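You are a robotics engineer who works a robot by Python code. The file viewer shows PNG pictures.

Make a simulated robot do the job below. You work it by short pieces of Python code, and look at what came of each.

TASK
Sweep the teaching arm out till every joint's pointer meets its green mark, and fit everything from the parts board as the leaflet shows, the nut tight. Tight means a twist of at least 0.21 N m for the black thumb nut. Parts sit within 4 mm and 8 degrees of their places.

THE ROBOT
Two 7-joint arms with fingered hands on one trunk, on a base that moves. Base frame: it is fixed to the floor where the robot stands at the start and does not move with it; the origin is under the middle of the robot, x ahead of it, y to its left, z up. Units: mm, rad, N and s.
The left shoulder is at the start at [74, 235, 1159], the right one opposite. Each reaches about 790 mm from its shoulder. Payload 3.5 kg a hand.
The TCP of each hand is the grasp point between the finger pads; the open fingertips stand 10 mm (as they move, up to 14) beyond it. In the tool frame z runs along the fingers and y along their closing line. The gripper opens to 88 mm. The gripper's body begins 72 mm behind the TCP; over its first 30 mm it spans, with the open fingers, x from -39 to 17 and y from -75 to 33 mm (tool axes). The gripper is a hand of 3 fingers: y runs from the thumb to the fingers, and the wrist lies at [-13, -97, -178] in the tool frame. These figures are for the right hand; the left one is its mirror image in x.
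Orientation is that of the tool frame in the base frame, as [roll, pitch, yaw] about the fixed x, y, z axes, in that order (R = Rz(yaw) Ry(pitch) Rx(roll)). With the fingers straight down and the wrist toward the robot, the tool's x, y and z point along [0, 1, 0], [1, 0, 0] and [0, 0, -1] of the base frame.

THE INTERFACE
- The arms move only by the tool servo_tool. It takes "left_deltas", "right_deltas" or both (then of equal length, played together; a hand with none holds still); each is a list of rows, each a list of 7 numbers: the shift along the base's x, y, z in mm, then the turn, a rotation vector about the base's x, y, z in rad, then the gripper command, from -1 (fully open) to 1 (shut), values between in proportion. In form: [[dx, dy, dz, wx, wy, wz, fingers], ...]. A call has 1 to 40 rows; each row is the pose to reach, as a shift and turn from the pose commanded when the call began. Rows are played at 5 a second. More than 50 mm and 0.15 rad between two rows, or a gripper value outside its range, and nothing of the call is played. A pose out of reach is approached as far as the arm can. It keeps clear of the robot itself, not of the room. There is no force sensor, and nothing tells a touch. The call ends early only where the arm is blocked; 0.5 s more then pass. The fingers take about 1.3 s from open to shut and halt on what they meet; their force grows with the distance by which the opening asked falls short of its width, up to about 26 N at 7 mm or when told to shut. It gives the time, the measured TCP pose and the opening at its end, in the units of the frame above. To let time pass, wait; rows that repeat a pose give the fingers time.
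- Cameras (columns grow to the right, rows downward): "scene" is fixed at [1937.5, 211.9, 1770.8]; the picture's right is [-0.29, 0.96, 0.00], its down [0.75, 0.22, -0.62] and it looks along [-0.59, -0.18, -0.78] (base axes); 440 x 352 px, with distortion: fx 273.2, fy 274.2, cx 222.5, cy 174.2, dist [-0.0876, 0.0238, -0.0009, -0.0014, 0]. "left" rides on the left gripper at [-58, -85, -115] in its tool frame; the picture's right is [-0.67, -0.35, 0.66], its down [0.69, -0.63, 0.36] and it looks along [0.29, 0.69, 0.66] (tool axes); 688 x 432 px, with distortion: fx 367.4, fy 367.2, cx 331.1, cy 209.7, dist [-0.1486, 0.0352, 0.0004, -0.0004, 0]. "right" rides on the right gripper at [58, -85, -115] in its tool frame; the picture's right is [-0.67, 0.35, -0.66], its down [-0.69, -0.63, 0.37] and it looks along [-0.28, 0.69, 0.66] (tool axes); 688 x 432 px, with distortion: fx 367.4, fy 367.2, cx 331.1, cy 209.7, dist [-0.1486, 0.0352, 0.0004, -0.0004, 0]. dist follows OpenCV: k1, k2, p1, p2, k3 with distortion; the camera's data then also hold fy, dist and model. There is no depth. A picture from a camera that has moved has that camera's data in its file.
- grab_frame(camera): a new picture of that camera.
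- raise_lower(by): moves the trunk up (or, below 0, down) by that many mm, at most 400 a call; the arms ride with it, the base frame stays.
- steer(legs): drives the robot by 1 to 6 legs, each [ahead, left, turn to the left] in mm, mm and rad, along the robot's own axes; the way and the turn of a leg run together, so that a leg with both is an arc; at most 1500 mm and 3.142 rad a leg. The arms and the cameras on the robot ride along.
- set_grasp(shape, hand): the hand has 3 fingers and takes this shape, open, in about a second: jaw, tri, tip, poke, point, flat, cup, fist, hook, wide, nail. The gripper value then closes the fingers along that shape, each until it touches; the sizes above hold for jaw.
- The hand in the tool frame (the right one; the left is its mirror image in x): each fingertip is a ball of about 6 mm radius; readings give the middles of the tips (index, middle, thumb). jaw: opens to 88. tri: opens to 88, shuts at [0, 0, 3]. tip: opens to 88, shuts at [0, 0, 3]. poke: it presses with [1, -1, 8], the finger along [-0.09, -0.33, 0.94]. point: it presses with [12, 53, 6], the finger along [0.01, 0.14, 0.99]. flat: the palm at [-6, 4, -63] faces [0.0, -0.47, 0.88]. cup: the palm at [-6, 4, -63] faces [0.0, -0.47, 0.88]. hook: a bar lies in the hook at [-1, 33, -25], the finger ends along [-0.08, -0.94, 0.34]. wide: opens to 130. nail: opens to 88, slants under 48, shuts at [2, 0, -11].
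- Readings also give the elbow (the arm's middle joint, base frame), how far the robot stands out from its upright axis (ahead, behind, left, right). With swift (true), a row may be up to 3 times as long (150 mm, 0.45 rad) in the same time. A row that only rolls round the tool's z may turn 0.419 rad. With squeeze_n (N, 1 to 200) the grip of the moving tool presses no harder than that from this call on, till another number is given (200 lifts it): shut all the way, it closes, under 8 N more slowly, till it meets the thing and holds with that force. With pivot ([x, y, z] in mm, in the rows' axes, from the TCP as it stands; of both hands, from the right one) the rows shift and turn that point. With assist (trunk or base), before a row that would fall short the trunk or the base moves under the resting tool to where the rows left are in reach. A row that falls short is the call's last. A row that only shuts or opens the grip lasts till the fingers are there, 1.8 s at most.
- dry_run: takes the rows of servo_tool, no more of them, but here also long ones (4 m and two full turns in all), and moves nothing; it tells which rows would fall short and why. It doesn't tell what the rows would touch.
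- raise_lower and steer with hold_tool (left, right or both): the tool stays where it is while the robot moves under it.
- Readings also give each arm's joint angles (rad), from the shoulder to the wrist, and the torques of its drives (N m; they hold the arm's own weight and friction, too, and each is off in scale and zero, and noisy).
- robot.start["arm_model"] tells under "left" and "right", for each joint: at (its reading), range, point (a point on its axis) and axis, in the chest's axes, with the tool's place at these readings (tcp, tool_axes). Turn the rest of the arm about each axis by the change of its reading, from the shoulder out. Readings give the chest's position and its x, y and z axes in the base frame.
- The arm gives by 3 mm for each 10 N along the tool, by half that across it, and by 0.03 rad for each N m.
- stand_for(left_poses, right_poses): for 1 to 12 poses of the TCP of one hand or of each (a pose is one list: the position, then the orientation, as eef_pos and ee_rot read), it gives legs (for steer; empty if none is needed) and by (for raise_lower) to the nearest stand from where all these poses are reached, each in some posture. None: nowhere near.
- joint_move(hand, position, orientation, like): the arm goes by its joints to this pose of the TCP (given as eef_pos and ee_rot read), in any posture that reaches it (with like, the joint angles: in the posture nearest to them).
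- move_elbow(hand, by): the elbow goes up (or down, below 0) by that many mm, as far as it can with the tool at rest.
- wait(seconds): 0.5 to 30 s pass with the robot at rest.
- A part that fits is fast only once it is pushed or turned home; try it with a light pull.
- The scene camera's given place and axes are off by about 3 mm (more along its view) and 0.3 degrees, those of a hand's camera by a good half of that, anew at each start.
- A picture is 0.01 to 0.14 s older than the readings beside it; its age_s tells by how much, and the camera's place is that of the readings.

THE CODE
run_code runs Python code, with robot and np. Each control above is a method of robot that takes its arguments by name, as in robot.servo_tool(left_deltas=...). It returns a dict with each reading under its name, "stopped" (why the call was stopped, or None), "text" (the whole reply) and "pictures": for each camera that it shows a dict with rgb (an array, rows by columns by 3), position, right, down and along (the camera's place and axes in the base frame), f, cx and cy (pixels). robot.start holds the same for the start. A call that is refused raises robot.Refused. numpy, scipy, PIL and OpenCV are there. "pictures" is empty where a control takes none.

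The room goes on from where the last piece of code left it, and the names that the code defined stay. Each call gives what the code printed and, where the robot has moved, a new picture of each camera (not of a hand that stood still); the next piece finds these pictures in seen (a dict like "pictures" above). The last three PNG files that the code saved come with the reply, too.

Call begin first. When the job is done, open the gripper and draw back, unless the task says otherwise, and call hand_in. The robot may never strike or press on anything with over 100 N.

Request:
begin()

```text
The code runs in /workdir/runs/start0.
time: 0.0
left_eef_pos: [458.9, 249.5, 1178.1]
left_ee_rot: [3.141, 0.002, 1.571]
left_grip_width: 87.7
left_shape: jaw
left_fingertips: [[-5.3, 49.3, 2.5], [8.7, 50.9, 2.8], [-0.1, -50.1, 1.1]]
left_joint angles: [1.545, 1.449, -0.691, 2.073, 2.162, -2.019, 1.669]
left_joint torques: [9.66, 4.37, 4.54, -1.49, -0.14, 0.03, -0.04]
left_elbow: [225.6, 483.2, 1233.6]
right_eef_pos: [506.1, -239.3, 1102.8]
right_ee_rot: [-3.138, 0.0, 1.571]
right_grip_width: 87.9
right_shape: jaw
right_fingertips: [[4.8, 49.1, 2.4], [-9.8, 50.1, 2.8], [-0.8, -50.4, 0.8]]
right_joint angles: [1.531, 1.408, -0.962, 2.047, -2.332, 1.698, -2.628]
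right_joint torques: [11.04, 3.12, 7.69, -2.27, -0.18, -0.47, 0.1]
right_elbow: [243.5, -479.7, 1222.3]
trunk travel left (down, up): [-225.0, 230.0]
robot x, y, heading: [2.2, -1.2, 0.003]
stands out: [570.0, 230.0, 553.0, 543.0]
chest position: [15.9, -0.3, 1147.9]
chest axes: [[0.9898, 0.0, -0.1427], [0.0, 1.0, 0.0], [0.1427, 0.0, 0.9898]]
at 0 s; pictures: scene, right, left
```

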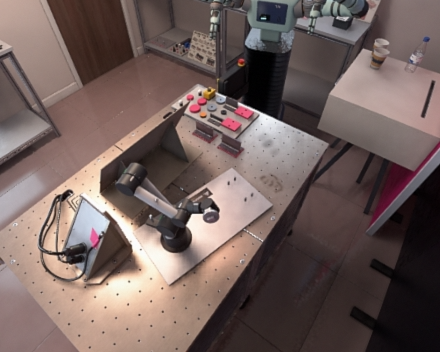

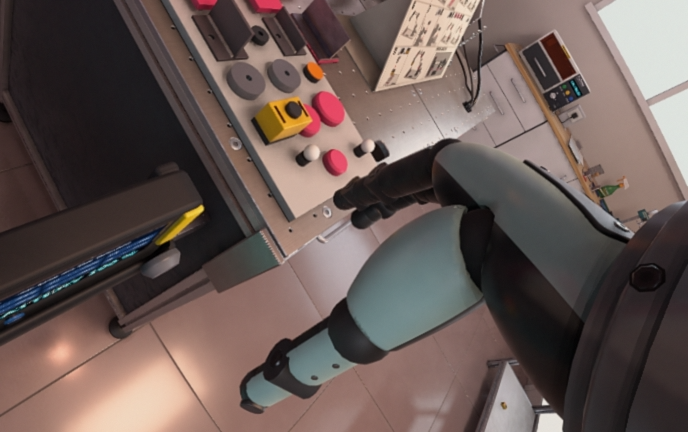

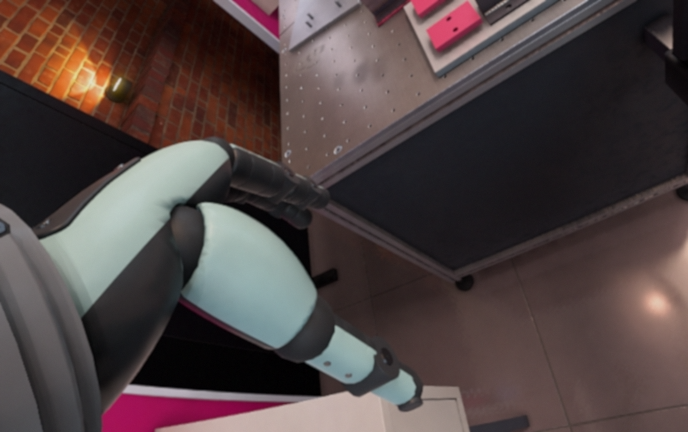

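```python
from PIL import Image
import cv2, json
s=robot.start
print(s.keys())
for k,v in s['pictures'].items():
    print(k,{a:(b if a!='rgb' else b.shape) for a,b in v.items()})
print(s['arm_model'])
def big(p,name,box=None,sc=3):
    im=Image.fromarray(p['rgb'] if isinstance(p,dict) else p)
    if box: im=im.crop(box)
    im=im.resize((int(im.width*sc),int(im.height*sc)),Image.BICUBIC); im.save(name)
big(s['pictures']['scene'],'a.png',sc=3.5)
big(s['pictures']['right'],'b.png',(150,0,500,260),4)
```

```text
dict_keys(['stopped', 'text', 'time', 'left_eef_pos', 'left_ee_rot', 'left_grip_width', 'left_shape', 'left_fingertips', 'left_joint angles', 'left_joint torques', 'left_elbow', 'right_eef_pos', 'right_ee_rot', 'right_grip_width', 'right_shape', 'right_fingertips', 'right_joint angles', 'right_joint torques', 'right_elbow', 'trunk travel left (down, up)', 'robot x, y, heading', 'stands out', 'chest position', 'chest axes', 'pictures', 'arm_model'])
scene {'position': array([1937.5,  211.9, 1770.8]), 'right': array([-0.2864,  0.9581,  0.    ]), 'down': array([ 0.7514,  0.2246, -0.6205]), 'along': array([-0.5945, -0.1777, -0.7842]), 'f': 273.2, 'cx': 222.5, 'cy': 174.2, 'fy': 274.2, 'dist': array([-0.0876,  0.0238, -0.0009, -0.0014,  0.    ]), 'model': 'radial', 'age_s': 0.044, 'rgb': (352, 440, 3)}
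right {'position': array([ 421.4, -181.5, 1218.7]), 'right': array([ 0.3503, -0.6683,  0.6563]), 'down': array([-0.6296, -0.6868, -0.3631]), 'along': array([ 0.6934, -0.2861, -0.6613]), 'f': 367.4, 'cx': 331.1, 'cy': 209.7, 'fy': 367.2, 'dist': array([-0.1486,  0.0352,  0.0004, -0.0004,  0.    ]), 'model': 'radial', 'age_s': 0.029, 'rgb': (432, 688, 3)}
left {'position': array([ 374. ,  191.2, 1294.1]), 'right': array([-0.3481, -0.6709, -0.6548]), 'down': array([-0.6312,  0.6842, -0.3653]), 'along': array([ 0.6931,  0.2862, -0.6616]), 'f': 367.4, 'cx': 331.1, 'cy': 209.7, 'fy': 367.2, 'dist': array([-0.1486,  0.0352,  0.0004, -0.0004,  0.    ]), 'model': 'radial', 'age_s': 0.039, 'rgb': (432, 688, 3)}
{'left': {'at': [1.54462, 1.4488, -0.6915, 2.07432, 2.16229, -2.02022, 1.66819], 'range': [[-1.15192, 2.96706], [-0.40143, 2.56563], [-2.56563, 2.56563], [0.03491, 2.51327], [-2.86234, 2.86234], [-2.86234, 2.86234], [-3.00197, 3.00197]], 'point': [[36.5, 173.0, 0.8], [56.3, 234.6, 19.4], [93.2, 313.7, 43.0], [196.7, 484.4, 116.6], [245.4, 423.4, 172.4], [309.2, 260.9, 257.9], [348.3, 260.9, 219.2]], 'axis': [[0.0009, -0.9553, -0.2955], [0.0233, -0.2954, 0.9551], [-0.4087, -0.8747, -0.2606], [0.6879, -0.1076, -0.7178], [-0.3282, 0.836, -0.4398], [-0.9616, 0.0833, -0.2614], [-0.7112, 0.0002, 0.703]], 'slides': [False, False, False, False, False, False, False], 'tcp': [430.9, 248.2, 96.0], 'tool_axes': [[-0.0006, 1.0, -0.001], [0.9895, 0.0008, 0.1449], [0.1449, -0.0009, -0.9894]]}, 'right': {'at': [1.531, 1.40918, -0.96203, 2.04675, -2.33106, 1.69786, -2.62847], 'range': [[-1.15192, 2.96706], [-0.40143, 2.56563], [-2.56563, 2.56563], [0.03491, 2.51327], [-2.86234, 2.86234], [-2.86234, 2.86234], [-3.00197, 3.00197]], 'point': [[36.5, -173.0, 0.8], [56.3, -234.8, 19.2], [96.4, -312.5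, 41.7], [211.9, -479.2, 106.0], [276.1, -417.1, 141.0], [367.1, -252.4, 190.0], [406.2, -252.4, 151.3]], 'axis': [[-0.0009, -0.9553, 0.2955], [-0.0369, -0.2953, -0.9547], [0.4444, -0.8606, 0.249], [-0.4815, 0.0049, 0.8764], [0.4678, 0.8471, 0.2523], [0.0562, 0.7543, -0.6542], [0.7108, 0.0001, -0.7034]], 'slides': [False, False, False, False, False, False, False], 'tcp': [488.6, -239.7, 28.0], 'tool_axes': [[-0.0004, 1.0, -0.0002], [0.9895, 0.0004, 0.1443], [0.1443, -0.0002, -0.9895]]}}
at 0 s; pictures: a.png, b.png
```

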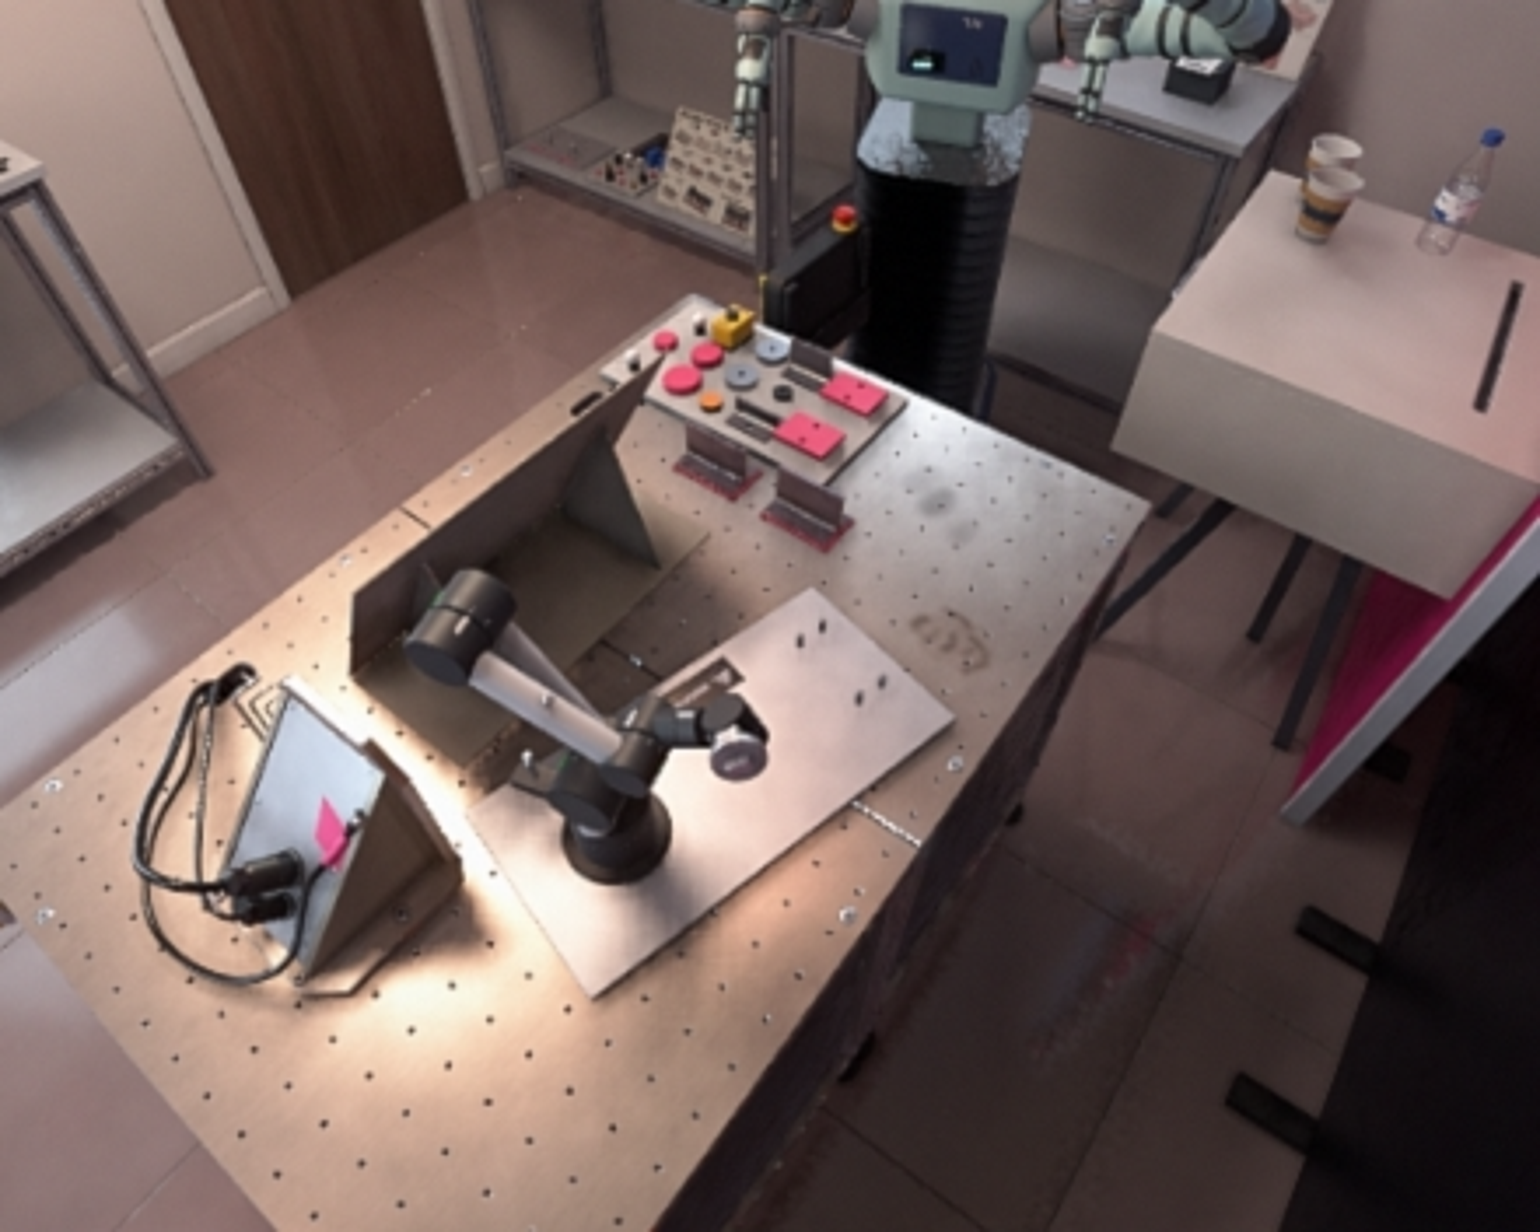

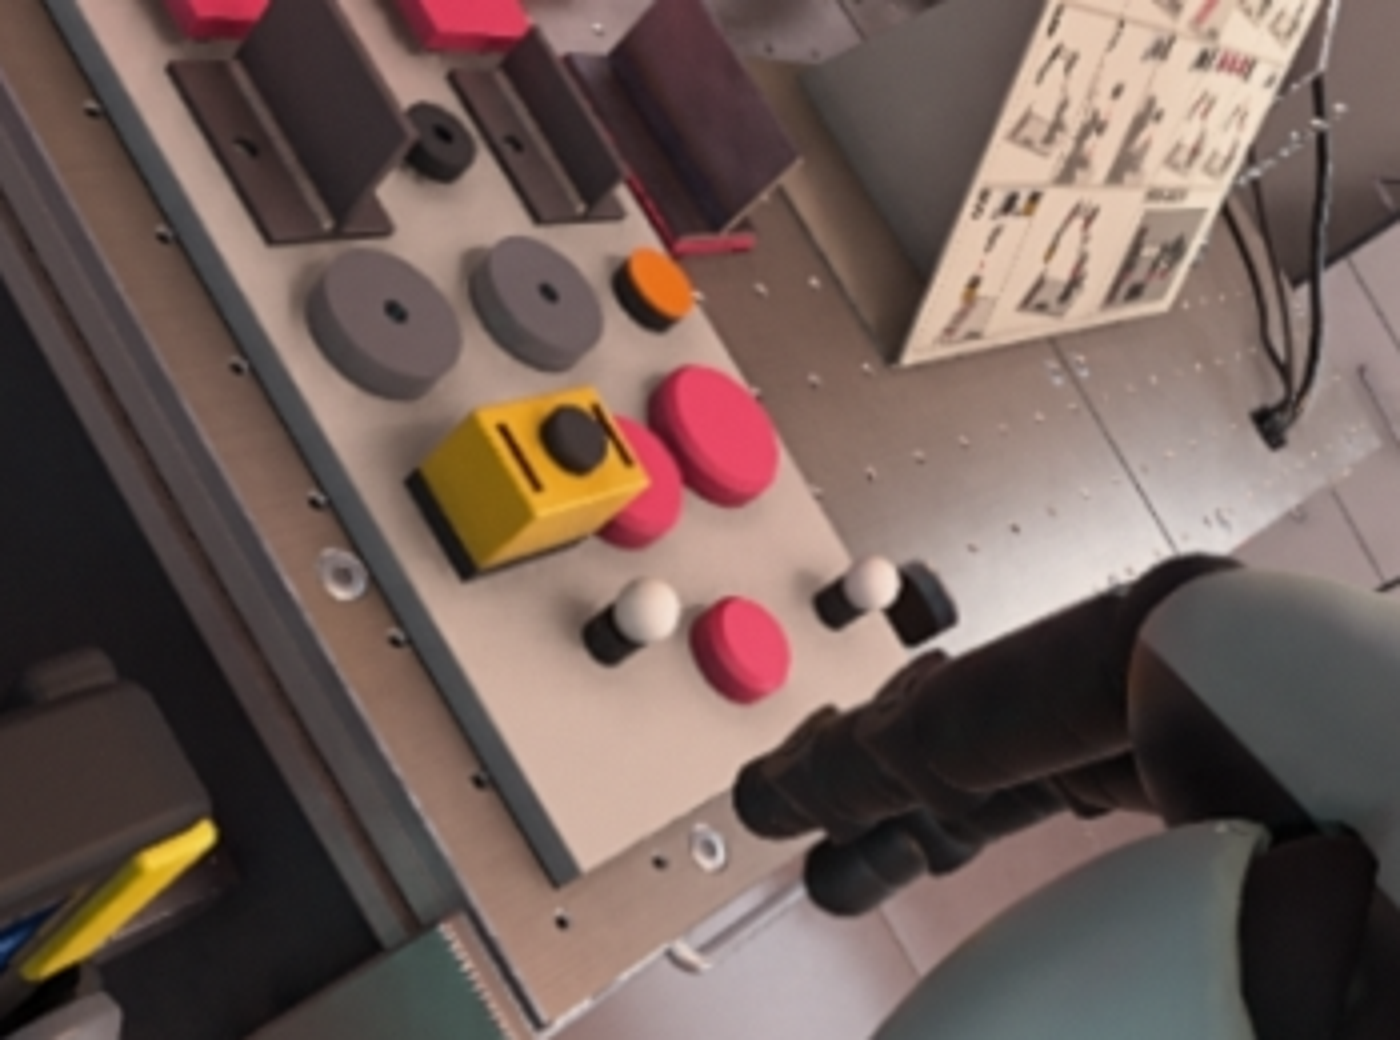

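```python
from scipy.spatial.transform import Rotation as Rot
np.set_printoptions(precision=2,suppress=True,linewidth=150)
def Kof(p): return np.array([[p['f'],0,p['cx']],[0,p.get('fy',p['f']),p['cy']],[0,0,1.]])
def Rc(p):
    M=np.stack([p['right'],p['down'],p['along']],1).astype(float)
    U,_,V=np.linalg.svd(M); return U@V
def ray(p,uv):
    n=cv2.undistortPointsIter(np.array([[uv]],float),Kof(p),np.array(p['dist'],float),None,None,(3,100,1e-9))[0,0]
    d=Rc(p)@np.array([n[0],n[1],1.]); return np.array(p['position'],float),d/np.linalg.norm(d)
def proj(p,P):
    P=np.atleast_2d(np.array(P,float)); q=(P-p['position'])@Rc(p)
    uv,_=cv2.projectPoints(q,np.zeros(3),np.zeros(3),Kof(p),np.array(p['dist'],float)); return uv[:,0].squeeze()
def onz(p,uv,z):
    o,d=ray(p,uv); return o+d*(z-o[2])/d[2]
def tri(*obs):
    A=np.zeros((3,3));b=np.zeros(3);rs=[]
    for p,uv in obs:
        o,d=ray(p,uv);M=np.eye(3)-np.outer(d,d);A+=M;b+=M@o;rs.append((M,o))
    X=np.linalg.solve(A,b); return X,np.array([np.linalg.norm(M@(X-o)) for M,o in rs])
S0=s['pictures']['scene'];R0=s['pictures']['right'];L0=s['pictures']['left']
def a(u,v,sc=3.5,o=(0,0)): return ((u+.5)/sc-.5+o[0],(v+.5)/sc-.5+o[1])
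def b(u,v): return a(u,v,4,(150,0))
for n,u,v in [('orange',(711,399),(660,284)),('pinkL',(682,377),(719,428)),('pinkS',(665,339),(750,648)),('yellowtop',(733,313),(577,437)),('gray1',(771,347),(396,310)),('gray2',(742,373),(548,292)),('nut',(783,391),(442,134)),('ball1',(698,318),(648,611)),('ball2',(632,357),(872,583)),('boardcorner',(693,305),(580,874)),('tablecorner',(693,294),(540,1030))]:
    print(n,*tri((S0,a(*u)),(R0,b(*v))))
```

```text
orange [ 947.72 -180.06  905.76] [4.81 4.81]
pinkL [ 912.47 -236.07  904.47] [5.51 5.51]
pinkS [ 833.18 -294.28  903.3 ] [4.33 4.33]
yellowtop [ 792.06 -197.94  941.15] [4.93 4.93]
gray1 [ 811.11 -131.58  908.42] [6.72 6.72]
gray2 [ 882.09 -155.58  907.91] [4.83 4.83]
nut [901.83 -87.94 906.84] [5. 5.]
ball1 [ 788.56 -254.81  917.97] [6.08 6.08]
ball2 [ 903.11 -317.93  915.66] [3.94 3.94]
boardcorner [ 714.85 -293.14  886.4 ] [5. 5.]
tablecorner [ 669.21 -311.7   874.85] [3.94 3.94]
at 0 s; pictures: none, as the robot has not moved
```

```python
from PIL import ImageDraw
def ortho(p,z,x0,x1,y0,y1,res,grid=100,name=None):
    # picture up = +x, left = +y
    xs=np.arange(x1,x0,-res); ys=np.arange(y1,y0,-res)
    X,Y=np.meshgrid(xs,ys,indexing='ij'); P=np.stack([X,Y,np.full_like(X,z,dtype=float)],-1).reshape(-1,3).astype(float)
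    q=(P-p['position'])@Rc(p); ok=q[:,2]>1
    n=q[:,:2]/np.maximum(q[:,2:],1); r2=(n**2).sum(1); k1,k2,p1,p2,k3=p['dist']
    f=1+k1*r2+k2*r2**2
    u=n[:,0]*f+2*p1*n[:,0]*n[:,1]+p2*(r2+2*n[:,0]**2); v=n[:,1]*f+p1*(r2+2*n[:,1]**2)+2*p2*n[:,0]*n[:,1]
    u=u*p['f']+p['cx']; v=v*p['fy']+p['cy']; u[~ok]=-10
    im=cv2.remap(p['rgb'],u.reshape(X.shape).astype(np.float32),v.reshape(X.shape).astype(np.float32),cv2.INTER_CUBIC)
    im=Image.fromarray(im)
    if grid:
        d=ImageDraw.Draw(im)
        for x in np.arange(np.ceil(x0/grid)*grid,x1,grid):
            r=(x1-x)/res; d.line([(0,r),(12,r)],fill=(0,255,0)); d.text((14,r-5),'%g'%x,fill=(0,255,0))
            for y in np.arange(np.ceil(y0/grid)*grid,y1,grid):
                c=(y1-y)/res; d.line([(c-3,r),(c+3,r)],fill=(0,255,0)); d.line([(c,r-3),(c,r+3)],fill=(0,255,0))
        for y in np.arange(np.ceil(y0/grid)*grid,y1,grid):
            c=(y1-y)/res; d.line([(c,0),(c,12)],fill=(0,255,0)); d.text((c-10,14),'%g'%y,fill=(0,255,0))
    if name: im.save(name)
    return im
ortho(S0,880,300,2200,-700,900,1.5,name='a.png')
```

```text
at 0 s; pictures: a.png
```

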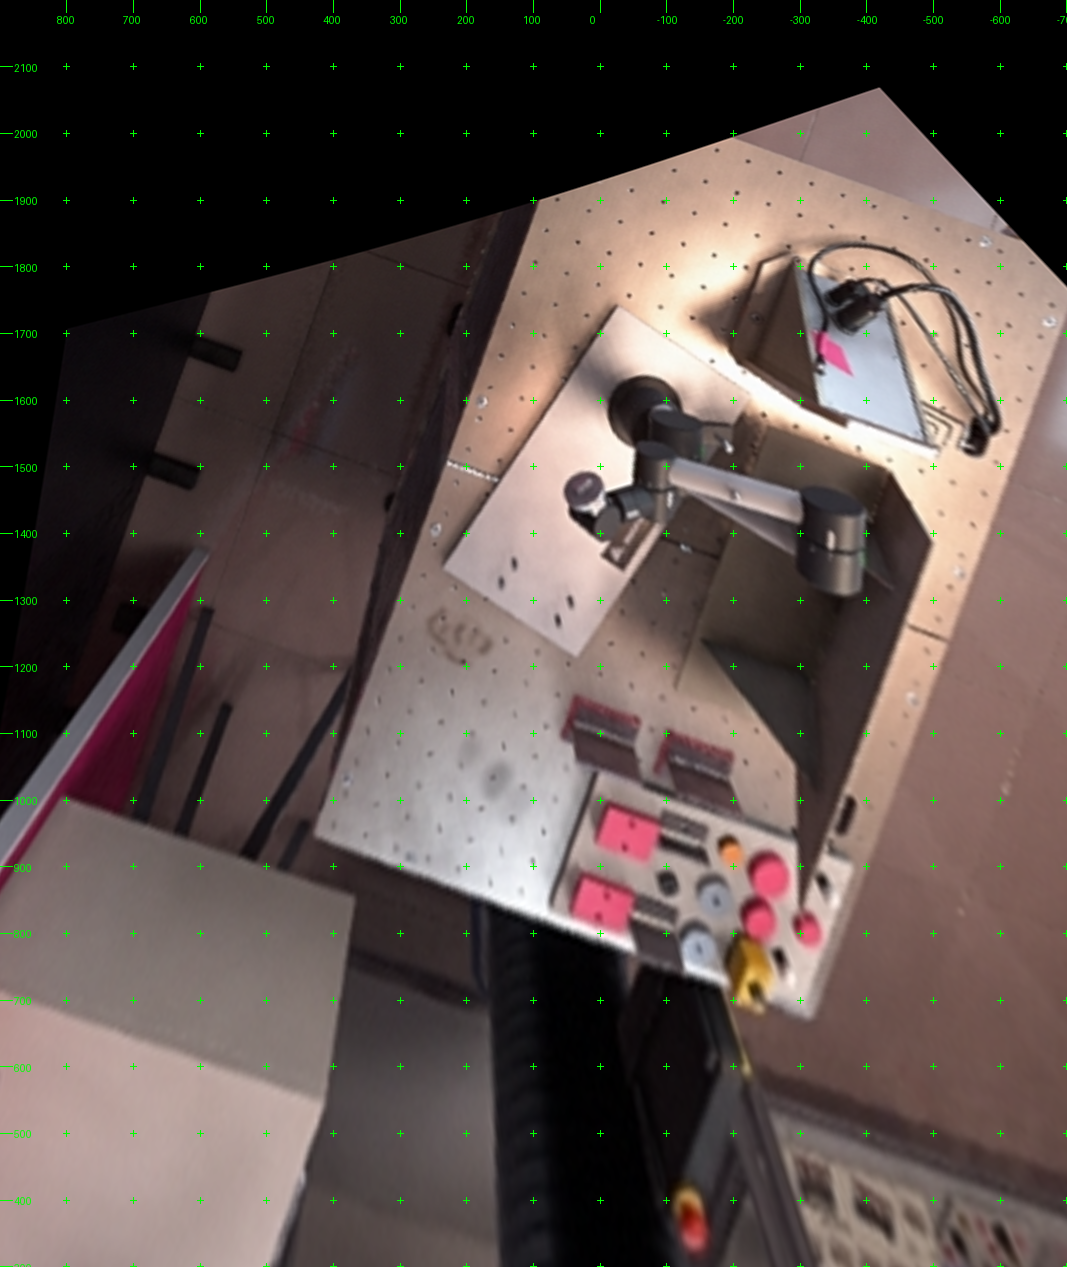

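```python
ST={'r':s}
def upd(r):
    if 'left_eef_pos' in r: ST['r']=r
    return r
def pose(h):
    r=ST['r']; return np.array(r[h+'_eef_pos'],float),Rot.from_euler('xyz',r[h+'_ee_rot']).as_matrix()
GR={'left':-1.,'right':-1.}
def rv(v): return Rot.from_rotvec(v).as_matrix()
def Rz(d): return rv([0,0,np.radians(d)])
def Rx(d): return rv([np.radians(d),0,0])
def Ry(d): return rv([0,np.radians(d),0])
RD=np.array([[0,1,0],[1,0,0],[0,0,-1.]])
def eul(R): return Rot.from_matrix(R).as_euler('xyz').tolist()
def mkrows(h,wps,step=40,astep=0.12,p0=None,R0_=None):
    # wps: list of (P,R,g)
    P0,R0=pose(h)
    if p0 is not None: P0,R0=p0,R0_
    rows=[];Pp,Rp,gp=P0,R0,GR[h]
    for P,R,g in wps:
        P=Pp if P is None else np.array(P,float); R=Rp if R is None else R; g=gp if g is None else g
        w=Rot.from_matrix(R@Rp.T).as_rotvec()
        n=max(1,int(np.ceil(max(np.linalg.norm(P-Pp)/step,np.linalg.norm(w)/astep)-1e-6)))
        for i in range(1,n+1):
            t=i/n; Ri=rv(w*t)@Rp
            rows.append([*(Pp+(P-Pp)*t-P0),*Rot.from_matrix(Ri@R0.T).as_rotvec(),gp+(g-gp)*t])
        Pp,Rp,gp=P,R,g
    return [[float(x) for x in r] for r in rows],gp
def show(h,r=None):
    r=r or ST['r']
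    print(h,'t',r['time'],'pos',r[h+'_eef_pos'],'rot',r[h+'_ee_rot'],'w',r[h+'_grip_width'],'q',r[h+'_joint angles'],'elb',r[h+'_elbow'],'STOP:' if r['stopped'] else '',r['stopped'] or '')
def dry(h,wps):
    rows,_=mkrows(h,wps)
    if len(rows)>40: rows,_=mkrows(h,wps,step=200,astep=.5)
    r=robot.dry_run(**{h+'_deltas':rows}); return r['text']
def mv(h,P=None,R=None,g=None,step=40,astep=0.12,quiet=False,**kw):
    rows,gp=mkrows(h,[(P,R,g)],step,astep)
    assert len(rows)<=40,len(rows)
    r=upd(robot.servo_tool(**{h+'_deltas':rows},**kw)); GR[h]=gp
    if not quiet or r['stopped']: show(h,r)
    return r
CAM={}
for h,p in (('right',R0),('left',L0)):
    P,R=pose(h); CAM[h]=(R.T@(p['position']-P),R.T@Rc(p)); print(h,CAM[h])
def campose(h,C,T,up=(0,0,1),uv=None):
    # tool pose such that camera at C looks at T, picture-up toward 'up'
    C=np.array(C,float);z=np.array(T,float)-C;z/=np.linalg.norm(z)
    x=np.cross(z,np.array(up,float));x/=np.linalg.norm(x);y=np.cross(z,x)
    Rw=np.stack([x,y,z],1)
    if uv is not None:
        d=np.array([(uv[0]-331)/367,(uv[1]-210)/367,1]);d/=np.linalg.norm(d)
        ax=np.cross(d,[0,0,1.]);Rw=Rw@rv(ax/np.linalg.norm(ax)*np.arccos(d[2]))
    R=Rw@CAM[h][1].T; return C-R@CAM[h][0],R
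print(tri((S0,a(764,285)),(R0,(185,222))))
print(dry('right',[([560,-260,1250],RD,None)]))
print(robot.set_grasp.__doc__, [x for x in dir(robot) if not x.startswith('_')])
```

```text
right (array([  57.82,  -85.1 , -115.59]), array([[-0.67, -0.69, -0.29],
       [ 0.35, -0.63,  0.7 ],
       [-0.66,  0.37,  0.66]]))
left (array([ -58.51,  -84.84, -115.93]), array([[-0.67,  0.69,  0.29],
       [-0.35, -0.63,  0.69],
       [ 0.66,  0.36,  0.66]]))
(array([ 615.01, -202.63,  878.49]), array([7.78, 7.78]))
every row is in reach
right fingertips at the last pose, as now bent (base frame): [[608.0, -255.0, 1250.0], [609.0, -269.0, 1249.0], [509.0, -260.0, 1251.0]]
None ['Refused', 'start']
at 0 s; pictures: scene
```

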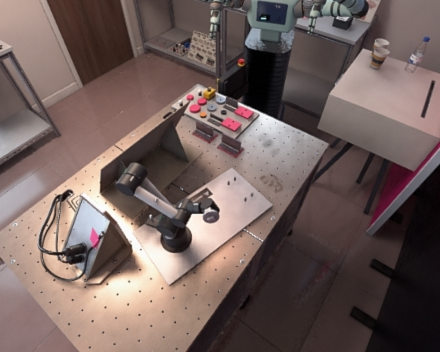

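```python
PIC={}
def snap(h,name=None):
    r=robot.grab_frame(camera=h); p=r['pictures'][h]
    if name: PIC[name]=p
    return p
def upright(p,name=None,f=None,size=(1000,800),T=None,up=(0,0,1)):
    # undistorted, de-rolled view
    z=Rc(p)[:,2] if T is None else np.array(T,float)-p['position']
    z=z/np.linalg.norm(z);x=np.cross(z,up);x/=np.linalg.norm(x);y=np.cross(z,x)
    Rw=np.stack([x,y,z],1);f=f or 420
    Kn=np.array([[f,0,size[0]/2],[0,f,size[1]/2],[0,0,1.]])
    m1,m2=cv2.initUndistortRectifyMap(Kof(p),np.array(p['dist'],float),Rw.T@Rc(p),Kn,size,cv2.CV_32FC1)
    im=cv2.remap(p['rgb'],m1,m2,cv2.INTER_CUBIC)
    q=dict(rgb=im,position=np.array(p['position'],float),right=x,down=y,along=z,f=f,fy=f,cx=size[0]/2,cy=size[1]/2,dist=np.zeros(5))
    if name: Image.fromarray(im).save(name)
    return q
for h,C,T in (('right',[520,-300,1400],[900,-500,700]),('left',[520,200,1450],[1200,200,800])):
    P,R=campose(h,C,T,up=(0,0.6 if h=='right' else -0.6,1),uv=(230,130) if h=='right' else (430,130))
    print(P,R,dry(h,[(P,R,None)]))
print(dry('right',[([560,-360,1330],Rz(-35)@RD,None)]))
print(dry('left',[([560,260,1330],Ry(-20)@RD,None)]))
```

```text
[ 552.94 -393.02 1280.8 ] [[ 0.26  0.93 -0.27]
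 [ 0.95 -0.29 -0.11]
 [-0.18 -0.23 -0.96]] right hand would fall short: row 5, 6 (row 5: joint 7 at its end (1 is at the shoulder); short by 34.0 mm and 0.052 rad; another posture of the arm reaches the last pose; with assist the robot looks for a place from which the rows are in reach)
right fingertips at the last pose, as now bent (base frame): [[598.0, -403.0, 1269.0], [595.0, -417.0, 1270.0], [505.0, -379.0, 1293.0]]
[ 603.05  261.91 1334.54] [[-0.1   0.99  0.04]
 [ 0.99  0.1  -0.04]
 [-0.04  0.03 -1.  ]] every row is in reach
left fingertips at the last pose, as now bent (base frame): [[651.0, 260.0, 1337.0], [651.0, 274.0, 1335.0], [552.0, 256.0, 1334.0]]
every row is in reach
right fingertips at the last pose, as now bent (base frame): [[602.0, -384.0, 1330.0], [595.0, -396.0, 1329.0], [518.0, -332.0, 1331.0]]
every row is in reach
left fingertips at the last pose, as now bent (base frame): [[606.0, 254.0, 1347.0], [607.0, 268.0, 1347.0], [512.0, 259.0, 1314.0]]
at 0 s; pictures: scene
```

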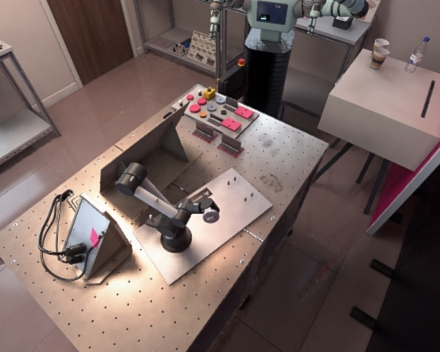

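```python
mv('right',[560,-360,1330],Rz(-35)@RD); p=snap('right','r1'); upright(p,'a.png')
mv('left',[560,260,1330],Ry(-20)@RD); p=snap('left','l1'); upright(p,'b.png')
```

```text
right t 2.5 pos [557.9, -361.5, 1331.1] rot [3.136, 0.001, 0.957] w 88.0 q [2.384, 1.232, -1.627, 1.134, -2.354, 2.103, -2.971] elb [237.8, -403.4, 1359.7]  
left t 4.7 pos [557.7, 256.5, 1332.4] rot [2.795, -0.003, 1.576] w 87.6 q [1.765, 1.196, -0.602, 1.614, 1.829, -2.04, 1.37] elb [282.9, 429.9, 1259.8]
at 5 s; pictures: scene, right, left, a.png, b.png
```

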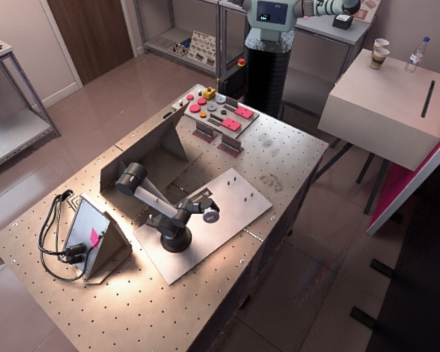

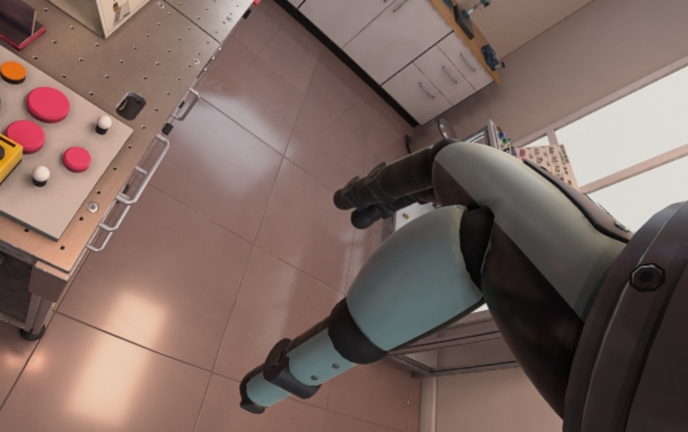

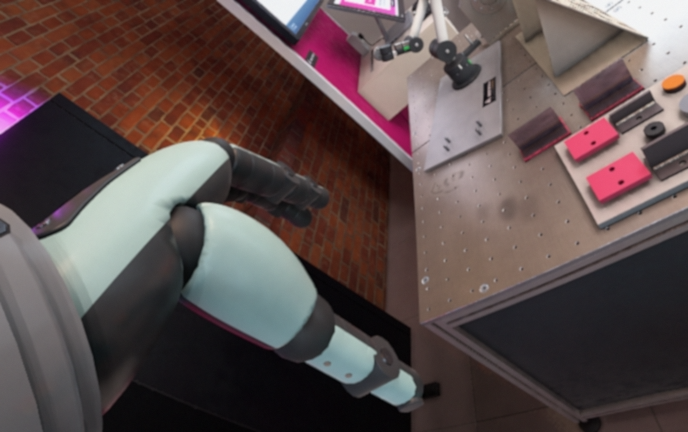

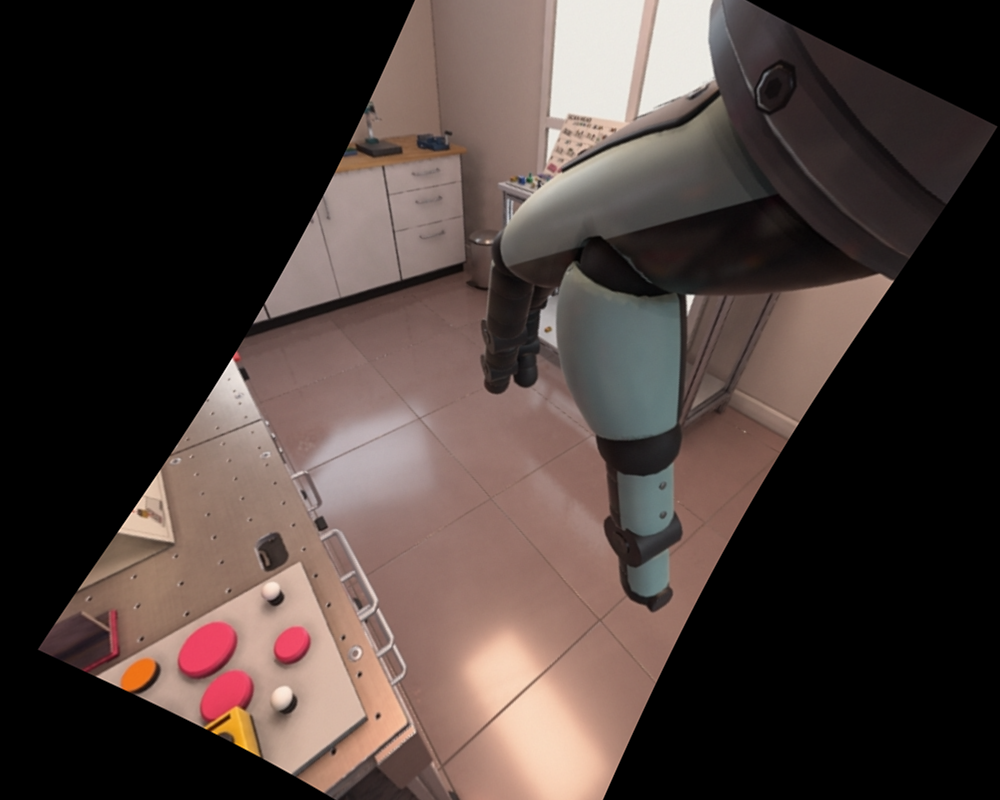

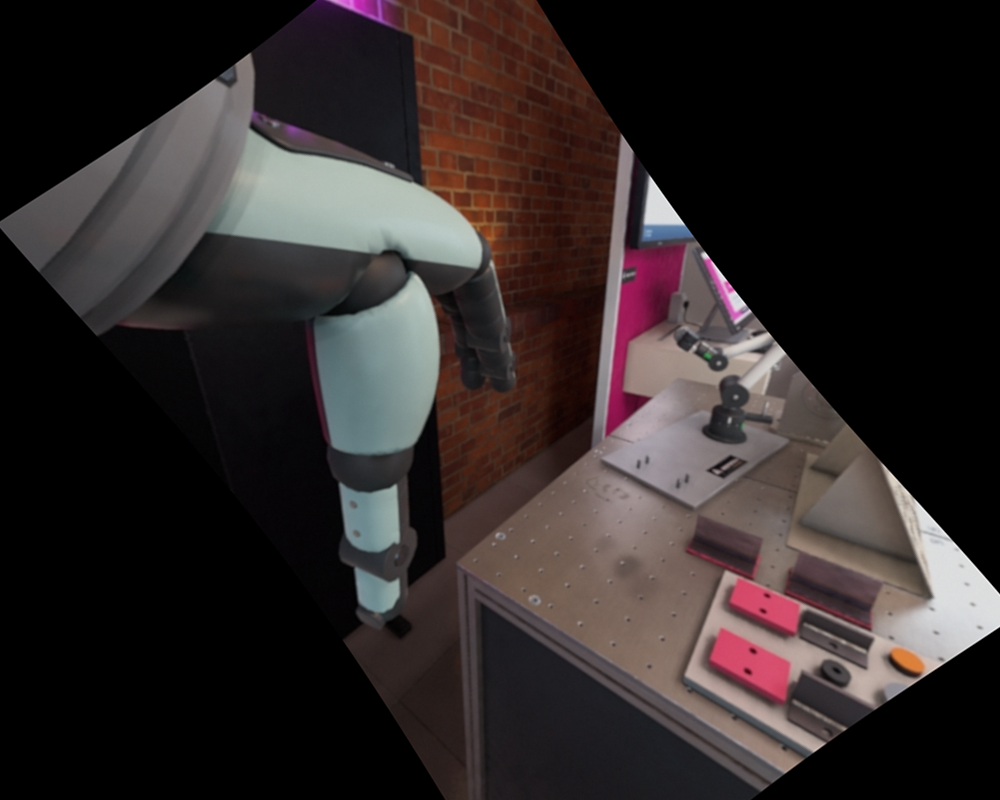

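```python
ims=[ortho(p,0,-1400,2600,-2600,1400,5,grid=500) for p in (S0,PIC['r1'])]
W=Image.new('RGB',(1600,800));W.paste(ims[0],(0,0));W.paste(ims[1],(800,0));W.save('a.png')
for uv in [(210,478),(0,590),(290,305),(480,205),(510,185),(760,270),(1300,820),(1020,815)]: print(uv,onz(S0,a(*uv),0))
```

```text
(210, 478) [  599.68 -1816.93     0.  ]
(0, 590) [ 1096.56 -2094.8      0.  ]
(290, 305) [ -165.39 -2092.5      0.  ]
(480, 205) [ -901.53 -1783.69     0.  ]
(510, 185) [-1064.86 -1744.8      0.  ]
(760, 270) [-768.32 -665.86    0.  ]
(1300, 820) [813.91 999.64   0.  ]
(1020, 815) [961.67 431.43  -0.  ]
at 5 s; pictures: a.png
```

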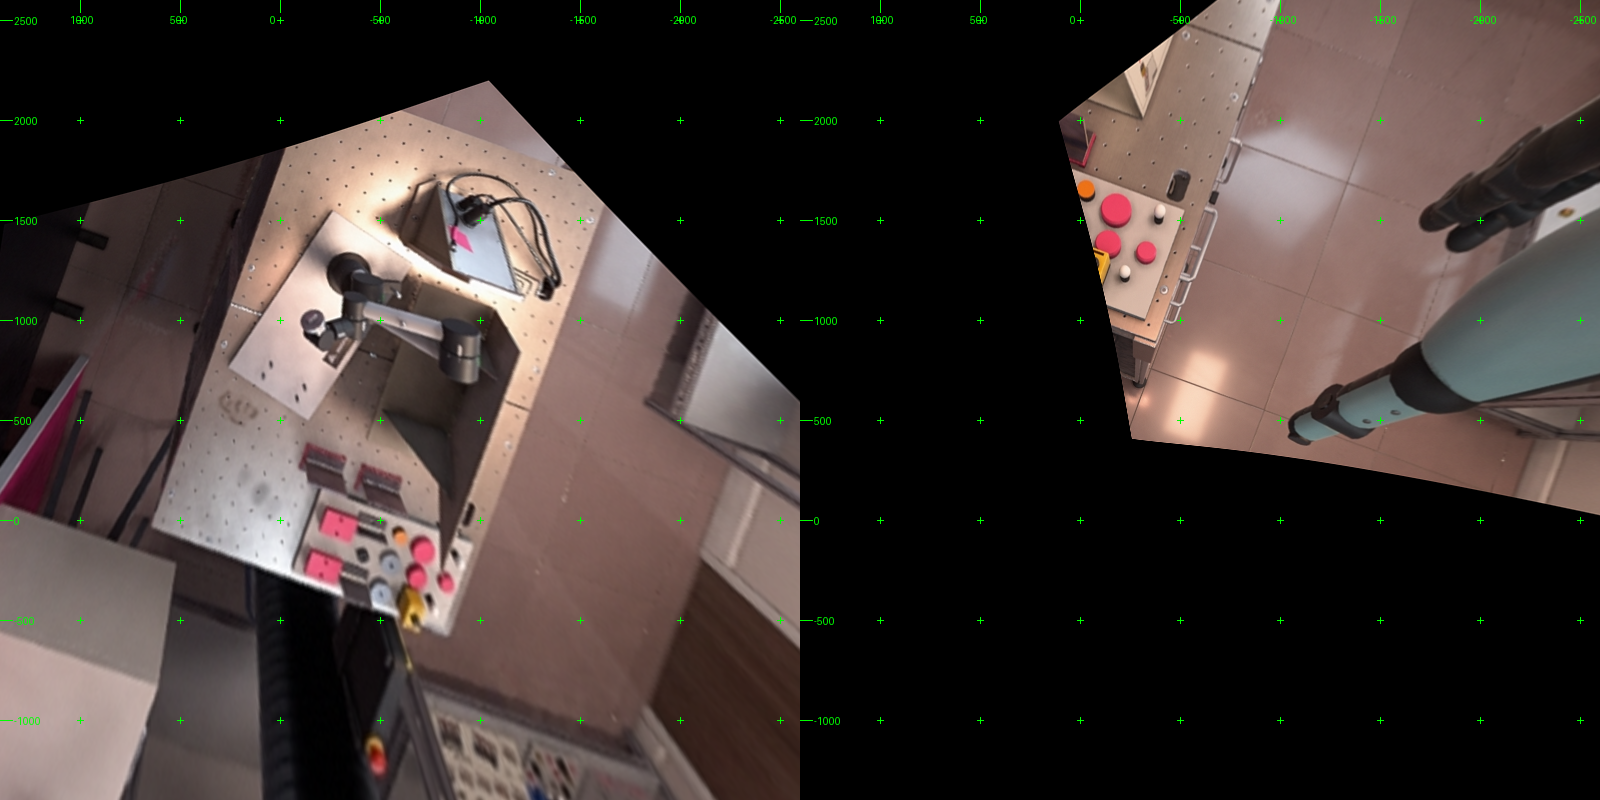

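```python
R=Ry(38)@RD
print(dry('right',[([430,-330,1300],R,None)]))
mv('right',[430,-330,1300],R); p=snap('right','r2'); upright(p,'a.png',up=(1,0,0))
```

```text
right hand would fall short: row 2, 3, 4, 5, 6, 7, 8 (row 2: joint 7 at its end (1 is at the shoulder); short by 8.0 mm and 0.07 rad; the last pose is in reach with the trunk moved by 100.0 mm; with assist the robot looks for a place from which the rows are in reach)
right fingertips at the last pose, as now bent (base frame): [[470.0, -325.0, 1270.0], [470.0, -339.0, 1268.0], [393.0, -330.0, 1332.0]]
right t 6.4 pos [534.0, -353.5, 1324.3] rot [-3.023, 0.03, 1.071] w 88.0 q [2.786, 1.117, -2.417, 1.119, -1.604, 1.768, -3.0] elb [192.7, -365.9, 1415.1]
at 6 s; pictures: scene, right, a.png
```

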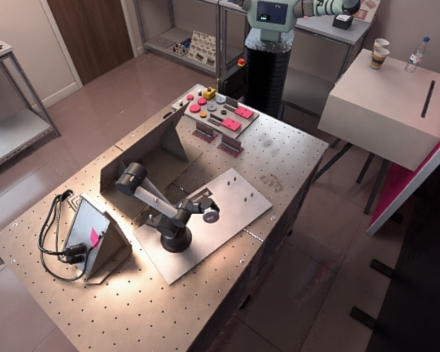

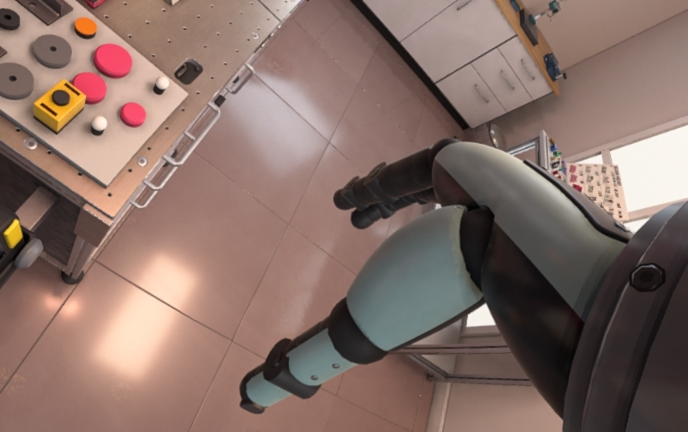

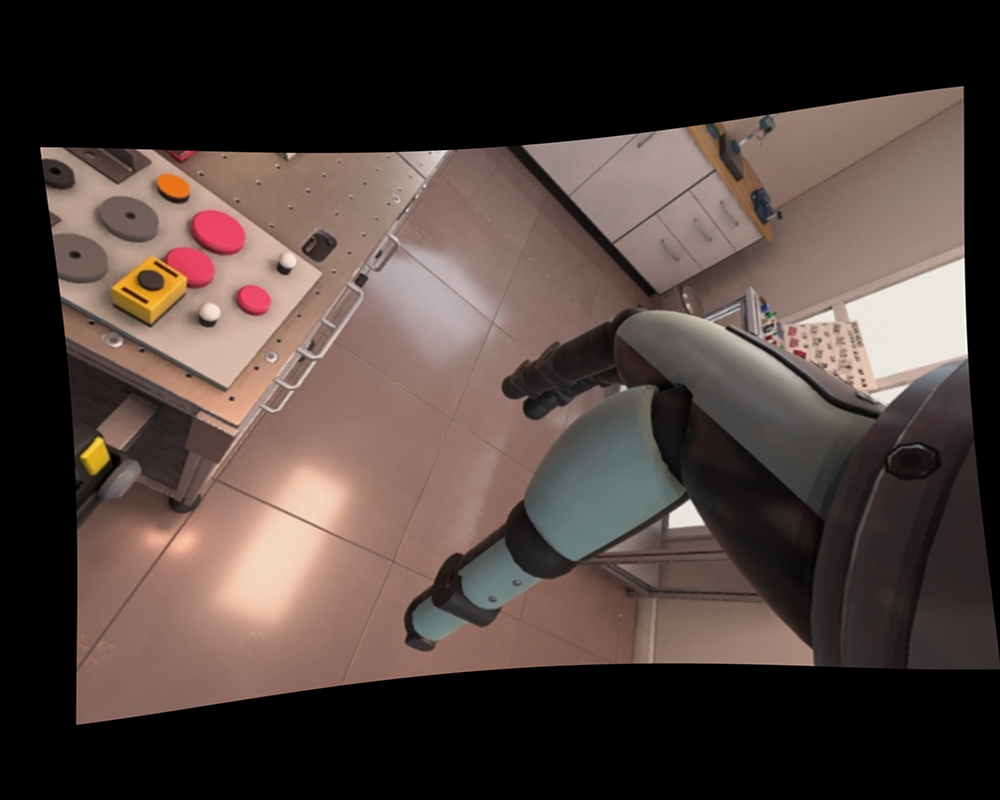

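```python
AM=s['arm_model']
print(s['text'][:200])
for h in AM:
    for k in ('at','range','point','axis','tcp','tool_axes'): AM[h][k]=np.array(AM[h][k],float)
    AM[h]['axis']/=np.linalg.norm(AM[h]['axis'],axis=1)[:,None]
def rod(k,t):
    K=np.array([[0,-k[2],k[1]],[k[2],0,-k[0]],[-k[1],k[0],0]]); return np.eye(3)+np.sin(t)*K+(1-np.cos(t))*K@K
def chest(r=None):
    r=r or ST['r']; return np.array(r['chest position'],float),np.array(r['chest axes'],float).T
def fk(h,q,ch=None,full=False):
    m=AM[h];c,Rch=ch or chest();R=Rch.copy();t=c.copy();pts=[];axs=[]
    for i in range(7):
        p=m['point'][i];k=m['axis'][i]
        pts.append(R@p+t);axs.append(R@k)
        Q=rod(k,q[i]-m['at'][i]); t=t+R@(p-Q@p);R=R@Q
    P=R@m['tcp']+t;Rt=R@m['tool_axes'].T
    return (P,Rt,np.array(pts),np.array(axs)) if full else (P,Rt)
for h in ('left','right'):
    P,R=fk(h,ST['r'][h+'_joint angles']);P1,R1=pose(h);print(P-P1,Rot.from_matrix(R@R1.T).as_rotvec())
def ik(h,P,R,q0,ch=None,it=60,center=0.0):
    m=AM[h];q=np.array(q0,float);lo=m['range'][:,0]+.03;hi=m['range'][:,1]-.03;mid=(lo+hi)/2
    for k in range(it):
        p,r,pts,axs=fk(h,q,ch,True)
        e=np.r_[(P-p)/300,Rot.from_matrix(R@r.T).as_rotvec()]
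        if np.linalg.norm(e)<1e-3 and (center==0 or k>it*.6): break
        J=np.vstack([np.cross(axs,p-pts).T/300,axs.T])
        Ji=J.T@np.linalg.inv(J@J.T+1e-3*np.eye(6))
        dq=Ji@e
        if center and k<it*.6:
            x=(q-mid)/((hi-lo)/2); dq+=(np.eye(7)-Ji@J)@(-center*x**5)
        n=np.abs(dq).max()
        if n>.4:dq*=.4/n
        q=np.clip(q+dq,lo,hi)
    p,r=fk(h,q,ch);e=np.r_[(P-p)/300,Rot.from_matrix(R@r.T).as_rotvec()]
    return q,np.linalg.norm(e)
def margin(h,q):
    m=AM[h];return np.minimum(q-m['range'][:,0],m['range'][:,1]-q).min()
rng=np.random.default_rng(0)
def iks(h,P,R,ch=None,n=25,pr=True):
    m=AM[h];out=[]
    for i in range(n):
        q0=rng.uniform(m['range'][:,0],m['range'][:,1]);q0[:4]=np.array([1.4,1.2,-.7,1.6])+rng.normal(0,.4,4)
        q,e=ik(h,np.array(P,float),R,q0,ch,center=.5)
        if e<5e-3 and all(np.abs(q-o).max()>.6 for o in out): out.append(q)
    out.sort(key=lambda q:-margin(h,q))
    if pr:
        for q in out: print(q,'m %.2f'%margin(h,q),'elb',fk(h,q,ch,True)[2][3].round())
    return out
import time;t=time.time()
o=iks('right',[500,-240,1200],RD);print(time.time()-t)
o=iks('left',[500,240,1200],RD)
```

```text
time: 0.0
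left_eef_pos: [458.9, 249.5, 1178.1]
left_ee_rot: [3.141, 0.002, 1.571]
left_grip_width: 87.7
left_shape: jaw
left_fingertips: [[-5.3, 49.3, 2.5], [8.7, 50.9, 2.8], [-0.1, -50.1, 1.1]]
left_
[-5.18 -0.06  2.86] [ 0. -0. -0.]
[-4.97 -0.84  3.07] [ 0. -0. -0.]
[ 1.96  1.43 -1.22  1.89  2.09 -1.75  1.47] m 0.63 elb [ 229. -463. 1288.]
[ 2.23  1.46 -1.57  1.89 -1.98  1.57 -2.68] m 0.32 elb [ 210. -457. 1319.]
[-0.56  2.43  1.12  1.71  2.21 -1.37  1.21] m 0.14 elb [ 177. -427. 1343.]
1.0291047096252441
[ 1.96  1.44 -1.22  1.89  2.09 -1.75  1.46] m 0.63 elb [ 228.  462. 1288.]
[ 2.24  1.46 -1.58  1.89 -1.97  1.57 -2.68] m 0.32 elb [ 209.  456. 1320.]
[-0.56  2.43  1.12  1.71  2.21 -1.37  1.2 ] m 0.14 elb [ 177.  427. 1343.]
[ 2.28 -0.37  1.64  1.89 -0.7  -2.05 -0.33] m 0.04 elb [ 278.   25. 1255.]
[ 2.28 -0.37  1.64  1.89  1.06  2.06  1.43] m 0.04 elb [ 278.   25. 1254.]
at 6 s; pictures: none, as the robot has not moved
```

```python
_off=chest()[1].T@np.array([5.1,0.4,-3.0])
def chest(r=None):
    r=r or ST['r']; R=np.array(r['chest axes'],float).T; return np.array(r['chest position'],float)+R@_off,R
def jm(h,P,R,like=None):
    kw={} if like is None else {'like':[float(x) for x in like]}
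    r=upd(robot.joint_move(hand=h,position=[float(x) for x in P],orientation=eul(R),**kw)); show(h,r); return r
R=Ry(30)@RD
o=iks('right',[400,-300,1250],R)
jm('right',[400,-300,1250],R,[1.96,1.43,-1.22,1.89,2.09,-1.75,1.47])
p=snap('right','r3'); upright(p,'a.png',up=(1,0,0))
```

```text
[ 2.55 -0.07  1.83  1.65  0.2   2.29  1.22] m 0.33 elb [ 268.  -82. 1351.]
[ 2.54 -0.07  1.83  1.65 -1.27 -2.3  -0.25] m 0.33 elb [ 268.  -81. 1350.]
[ 2.27  1.5  -1.46  1.65 -2.04  2.45  2.89] m 0.11 elb [ 199. -463. 1320.]
Traceback (most recent call last):
  File "code10", line 10, in <module>
    jm('right',[400,-300,1250],R,[1.96,1.43,-1.22,1.89,2.09,-1.75,1.47])
    ~~^^^^^^^^^^^^^^^^^^^^^^^^^^^^^^^^^^^^^^^^^^^^^^^^^^^^^^^^^^^^^^^^^^
  File "code10", line 7, in jm
    r=upd(robot.joint_move(hand=h,position=[float(x) for x in P],orientation=eul(R),**kw)); show(h,r); return r
          ~~~~~~~~~~~~~~~~^^^^^^^^^^^^^^^^^^^^^^^^^^^^^^^^^^^^^^^^^^^^^^^^^^^^^^^^^^^^^^^
Refused: it found no way there; nothing moved
at 6 s; pictures: scene
```

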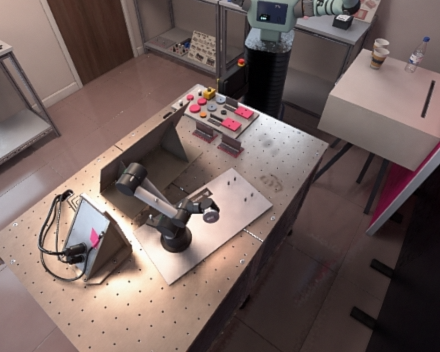

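```python
QG=np.array([1.96,1.43,-1.22,1.89,2.09,-1.75,1.47])
try: jm('right',[500,-300,1230],RD,QG)
except robot.Refused as e: print(e)
```

```text
right t 11.3 pos [499.7, -299.3, 1229.3] rot [3.14, -0.001, 1.571] w 88.0 q [1.972, 1.545, -1.185, 1.785, 2.187, -1.796, 1.285] elb [201.9, -480.7, 1287.4]
at 11 s; pictures: scene, right
```

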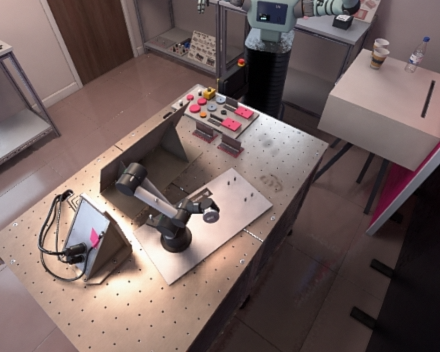

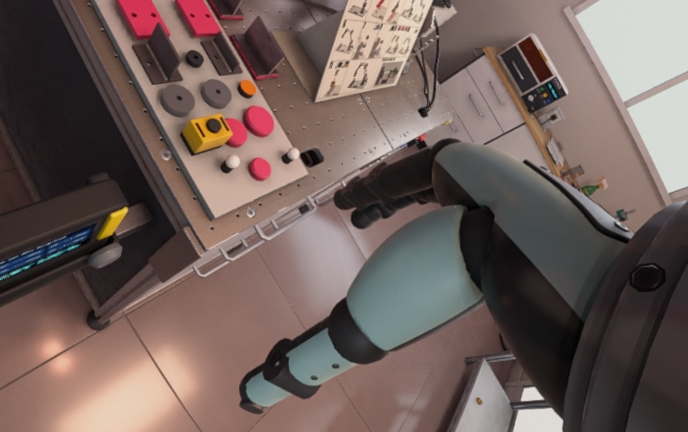

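```python
def base(): return np.array(ST['r']['robot x, y, heading'],float)
def goto(x,y,hd=None,**kw):
    b_=base(); hd=b_[2] if hd is None else np.radians(hd)
    c,s_=np.cos(b_[2]),np.sin(b_[2]); dx,dy=x-b_[0],y-b_[1]
    v=np.array([c*dx+s_*dy,-s_*dx+c*dy]); th=(hd-b_[2]+np.pi)%(2*np.pi)-np.pi
    legs=[]
    if np.linalg.norm(v)>1: legs.append([float(v[0]),float(v[1]),0.])
    if abs(th)>2e-3: legs.append([0.,0.,float(th)])
    r=upd(robot.steer(legs=legs,**kw)); print('base',r['robot x, y, heading'],r['stopped'],'t',r['time']); return r
goto(0,-700); goto(850,-1130,70)
print(ST['r']['text'])
```

```text
base [-11.2, -686.2, -0.014] None t 15.2
base [847.6, -1109.7, 1.311] None t 23.3
time: 23.3
left_eef_pos: [742.6, -504.0, 1332.7]
left_ee_rot: [2.795, -0.002, 2.884]
left_grip_width: 87.6
left_shape: jaw
left_fingertips: [[-5.3, 49.3, 2.5], [8.7, 50.9, 2.8], [-0.1, -50.1, 1.1]]
left_joint angles: [1.772, 1.194, -0.602, 1.609, 1.833, -2.044, 1.37]
left_joint torques: [12.2, 3.07, 3.57, -0.49, -0.11, 0.13, -0.02]
left_elbow: [506.7, -725.3, 1259.7]
right_eef_pos: [1265.3, -702.3, 1230.3]
right_ee_rot: [3.14, -0.001, 2.879]
right_grip_width: 88.0
right_shape: jaw
right_fingertips: [[4.8, 49.1, 2.4], [-9.8, 50.1, 2.8], [-0.8, -50.4, 0.8]]
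right_joint angles: [1.97, 1.545, -1.185, 1.784, 2.185, -1.794, 1.283]
right_joint torques: [9.59, 0.31, 7.19, -2.72, -0.14, -0.03, 0.06]
right_elbow: [1361.6, -1040.1, 1285.5]
trunk travel left (down, up): [-225.0, 230.0]
robot x, y, heading: [847.6, -1109.7, 1.311]
stands out: [614.0, 248.0, 506.0, 548.0]
chest position: [852.6, -1095.1, 1149.0]
chest axes: [[0.2558, 0.9561, -0.1431], [-0.966, 0.2585, -0.0003], [0.0367, 0.1383, 0.9897]]
at 23 s; pictures: scene, right, left
```

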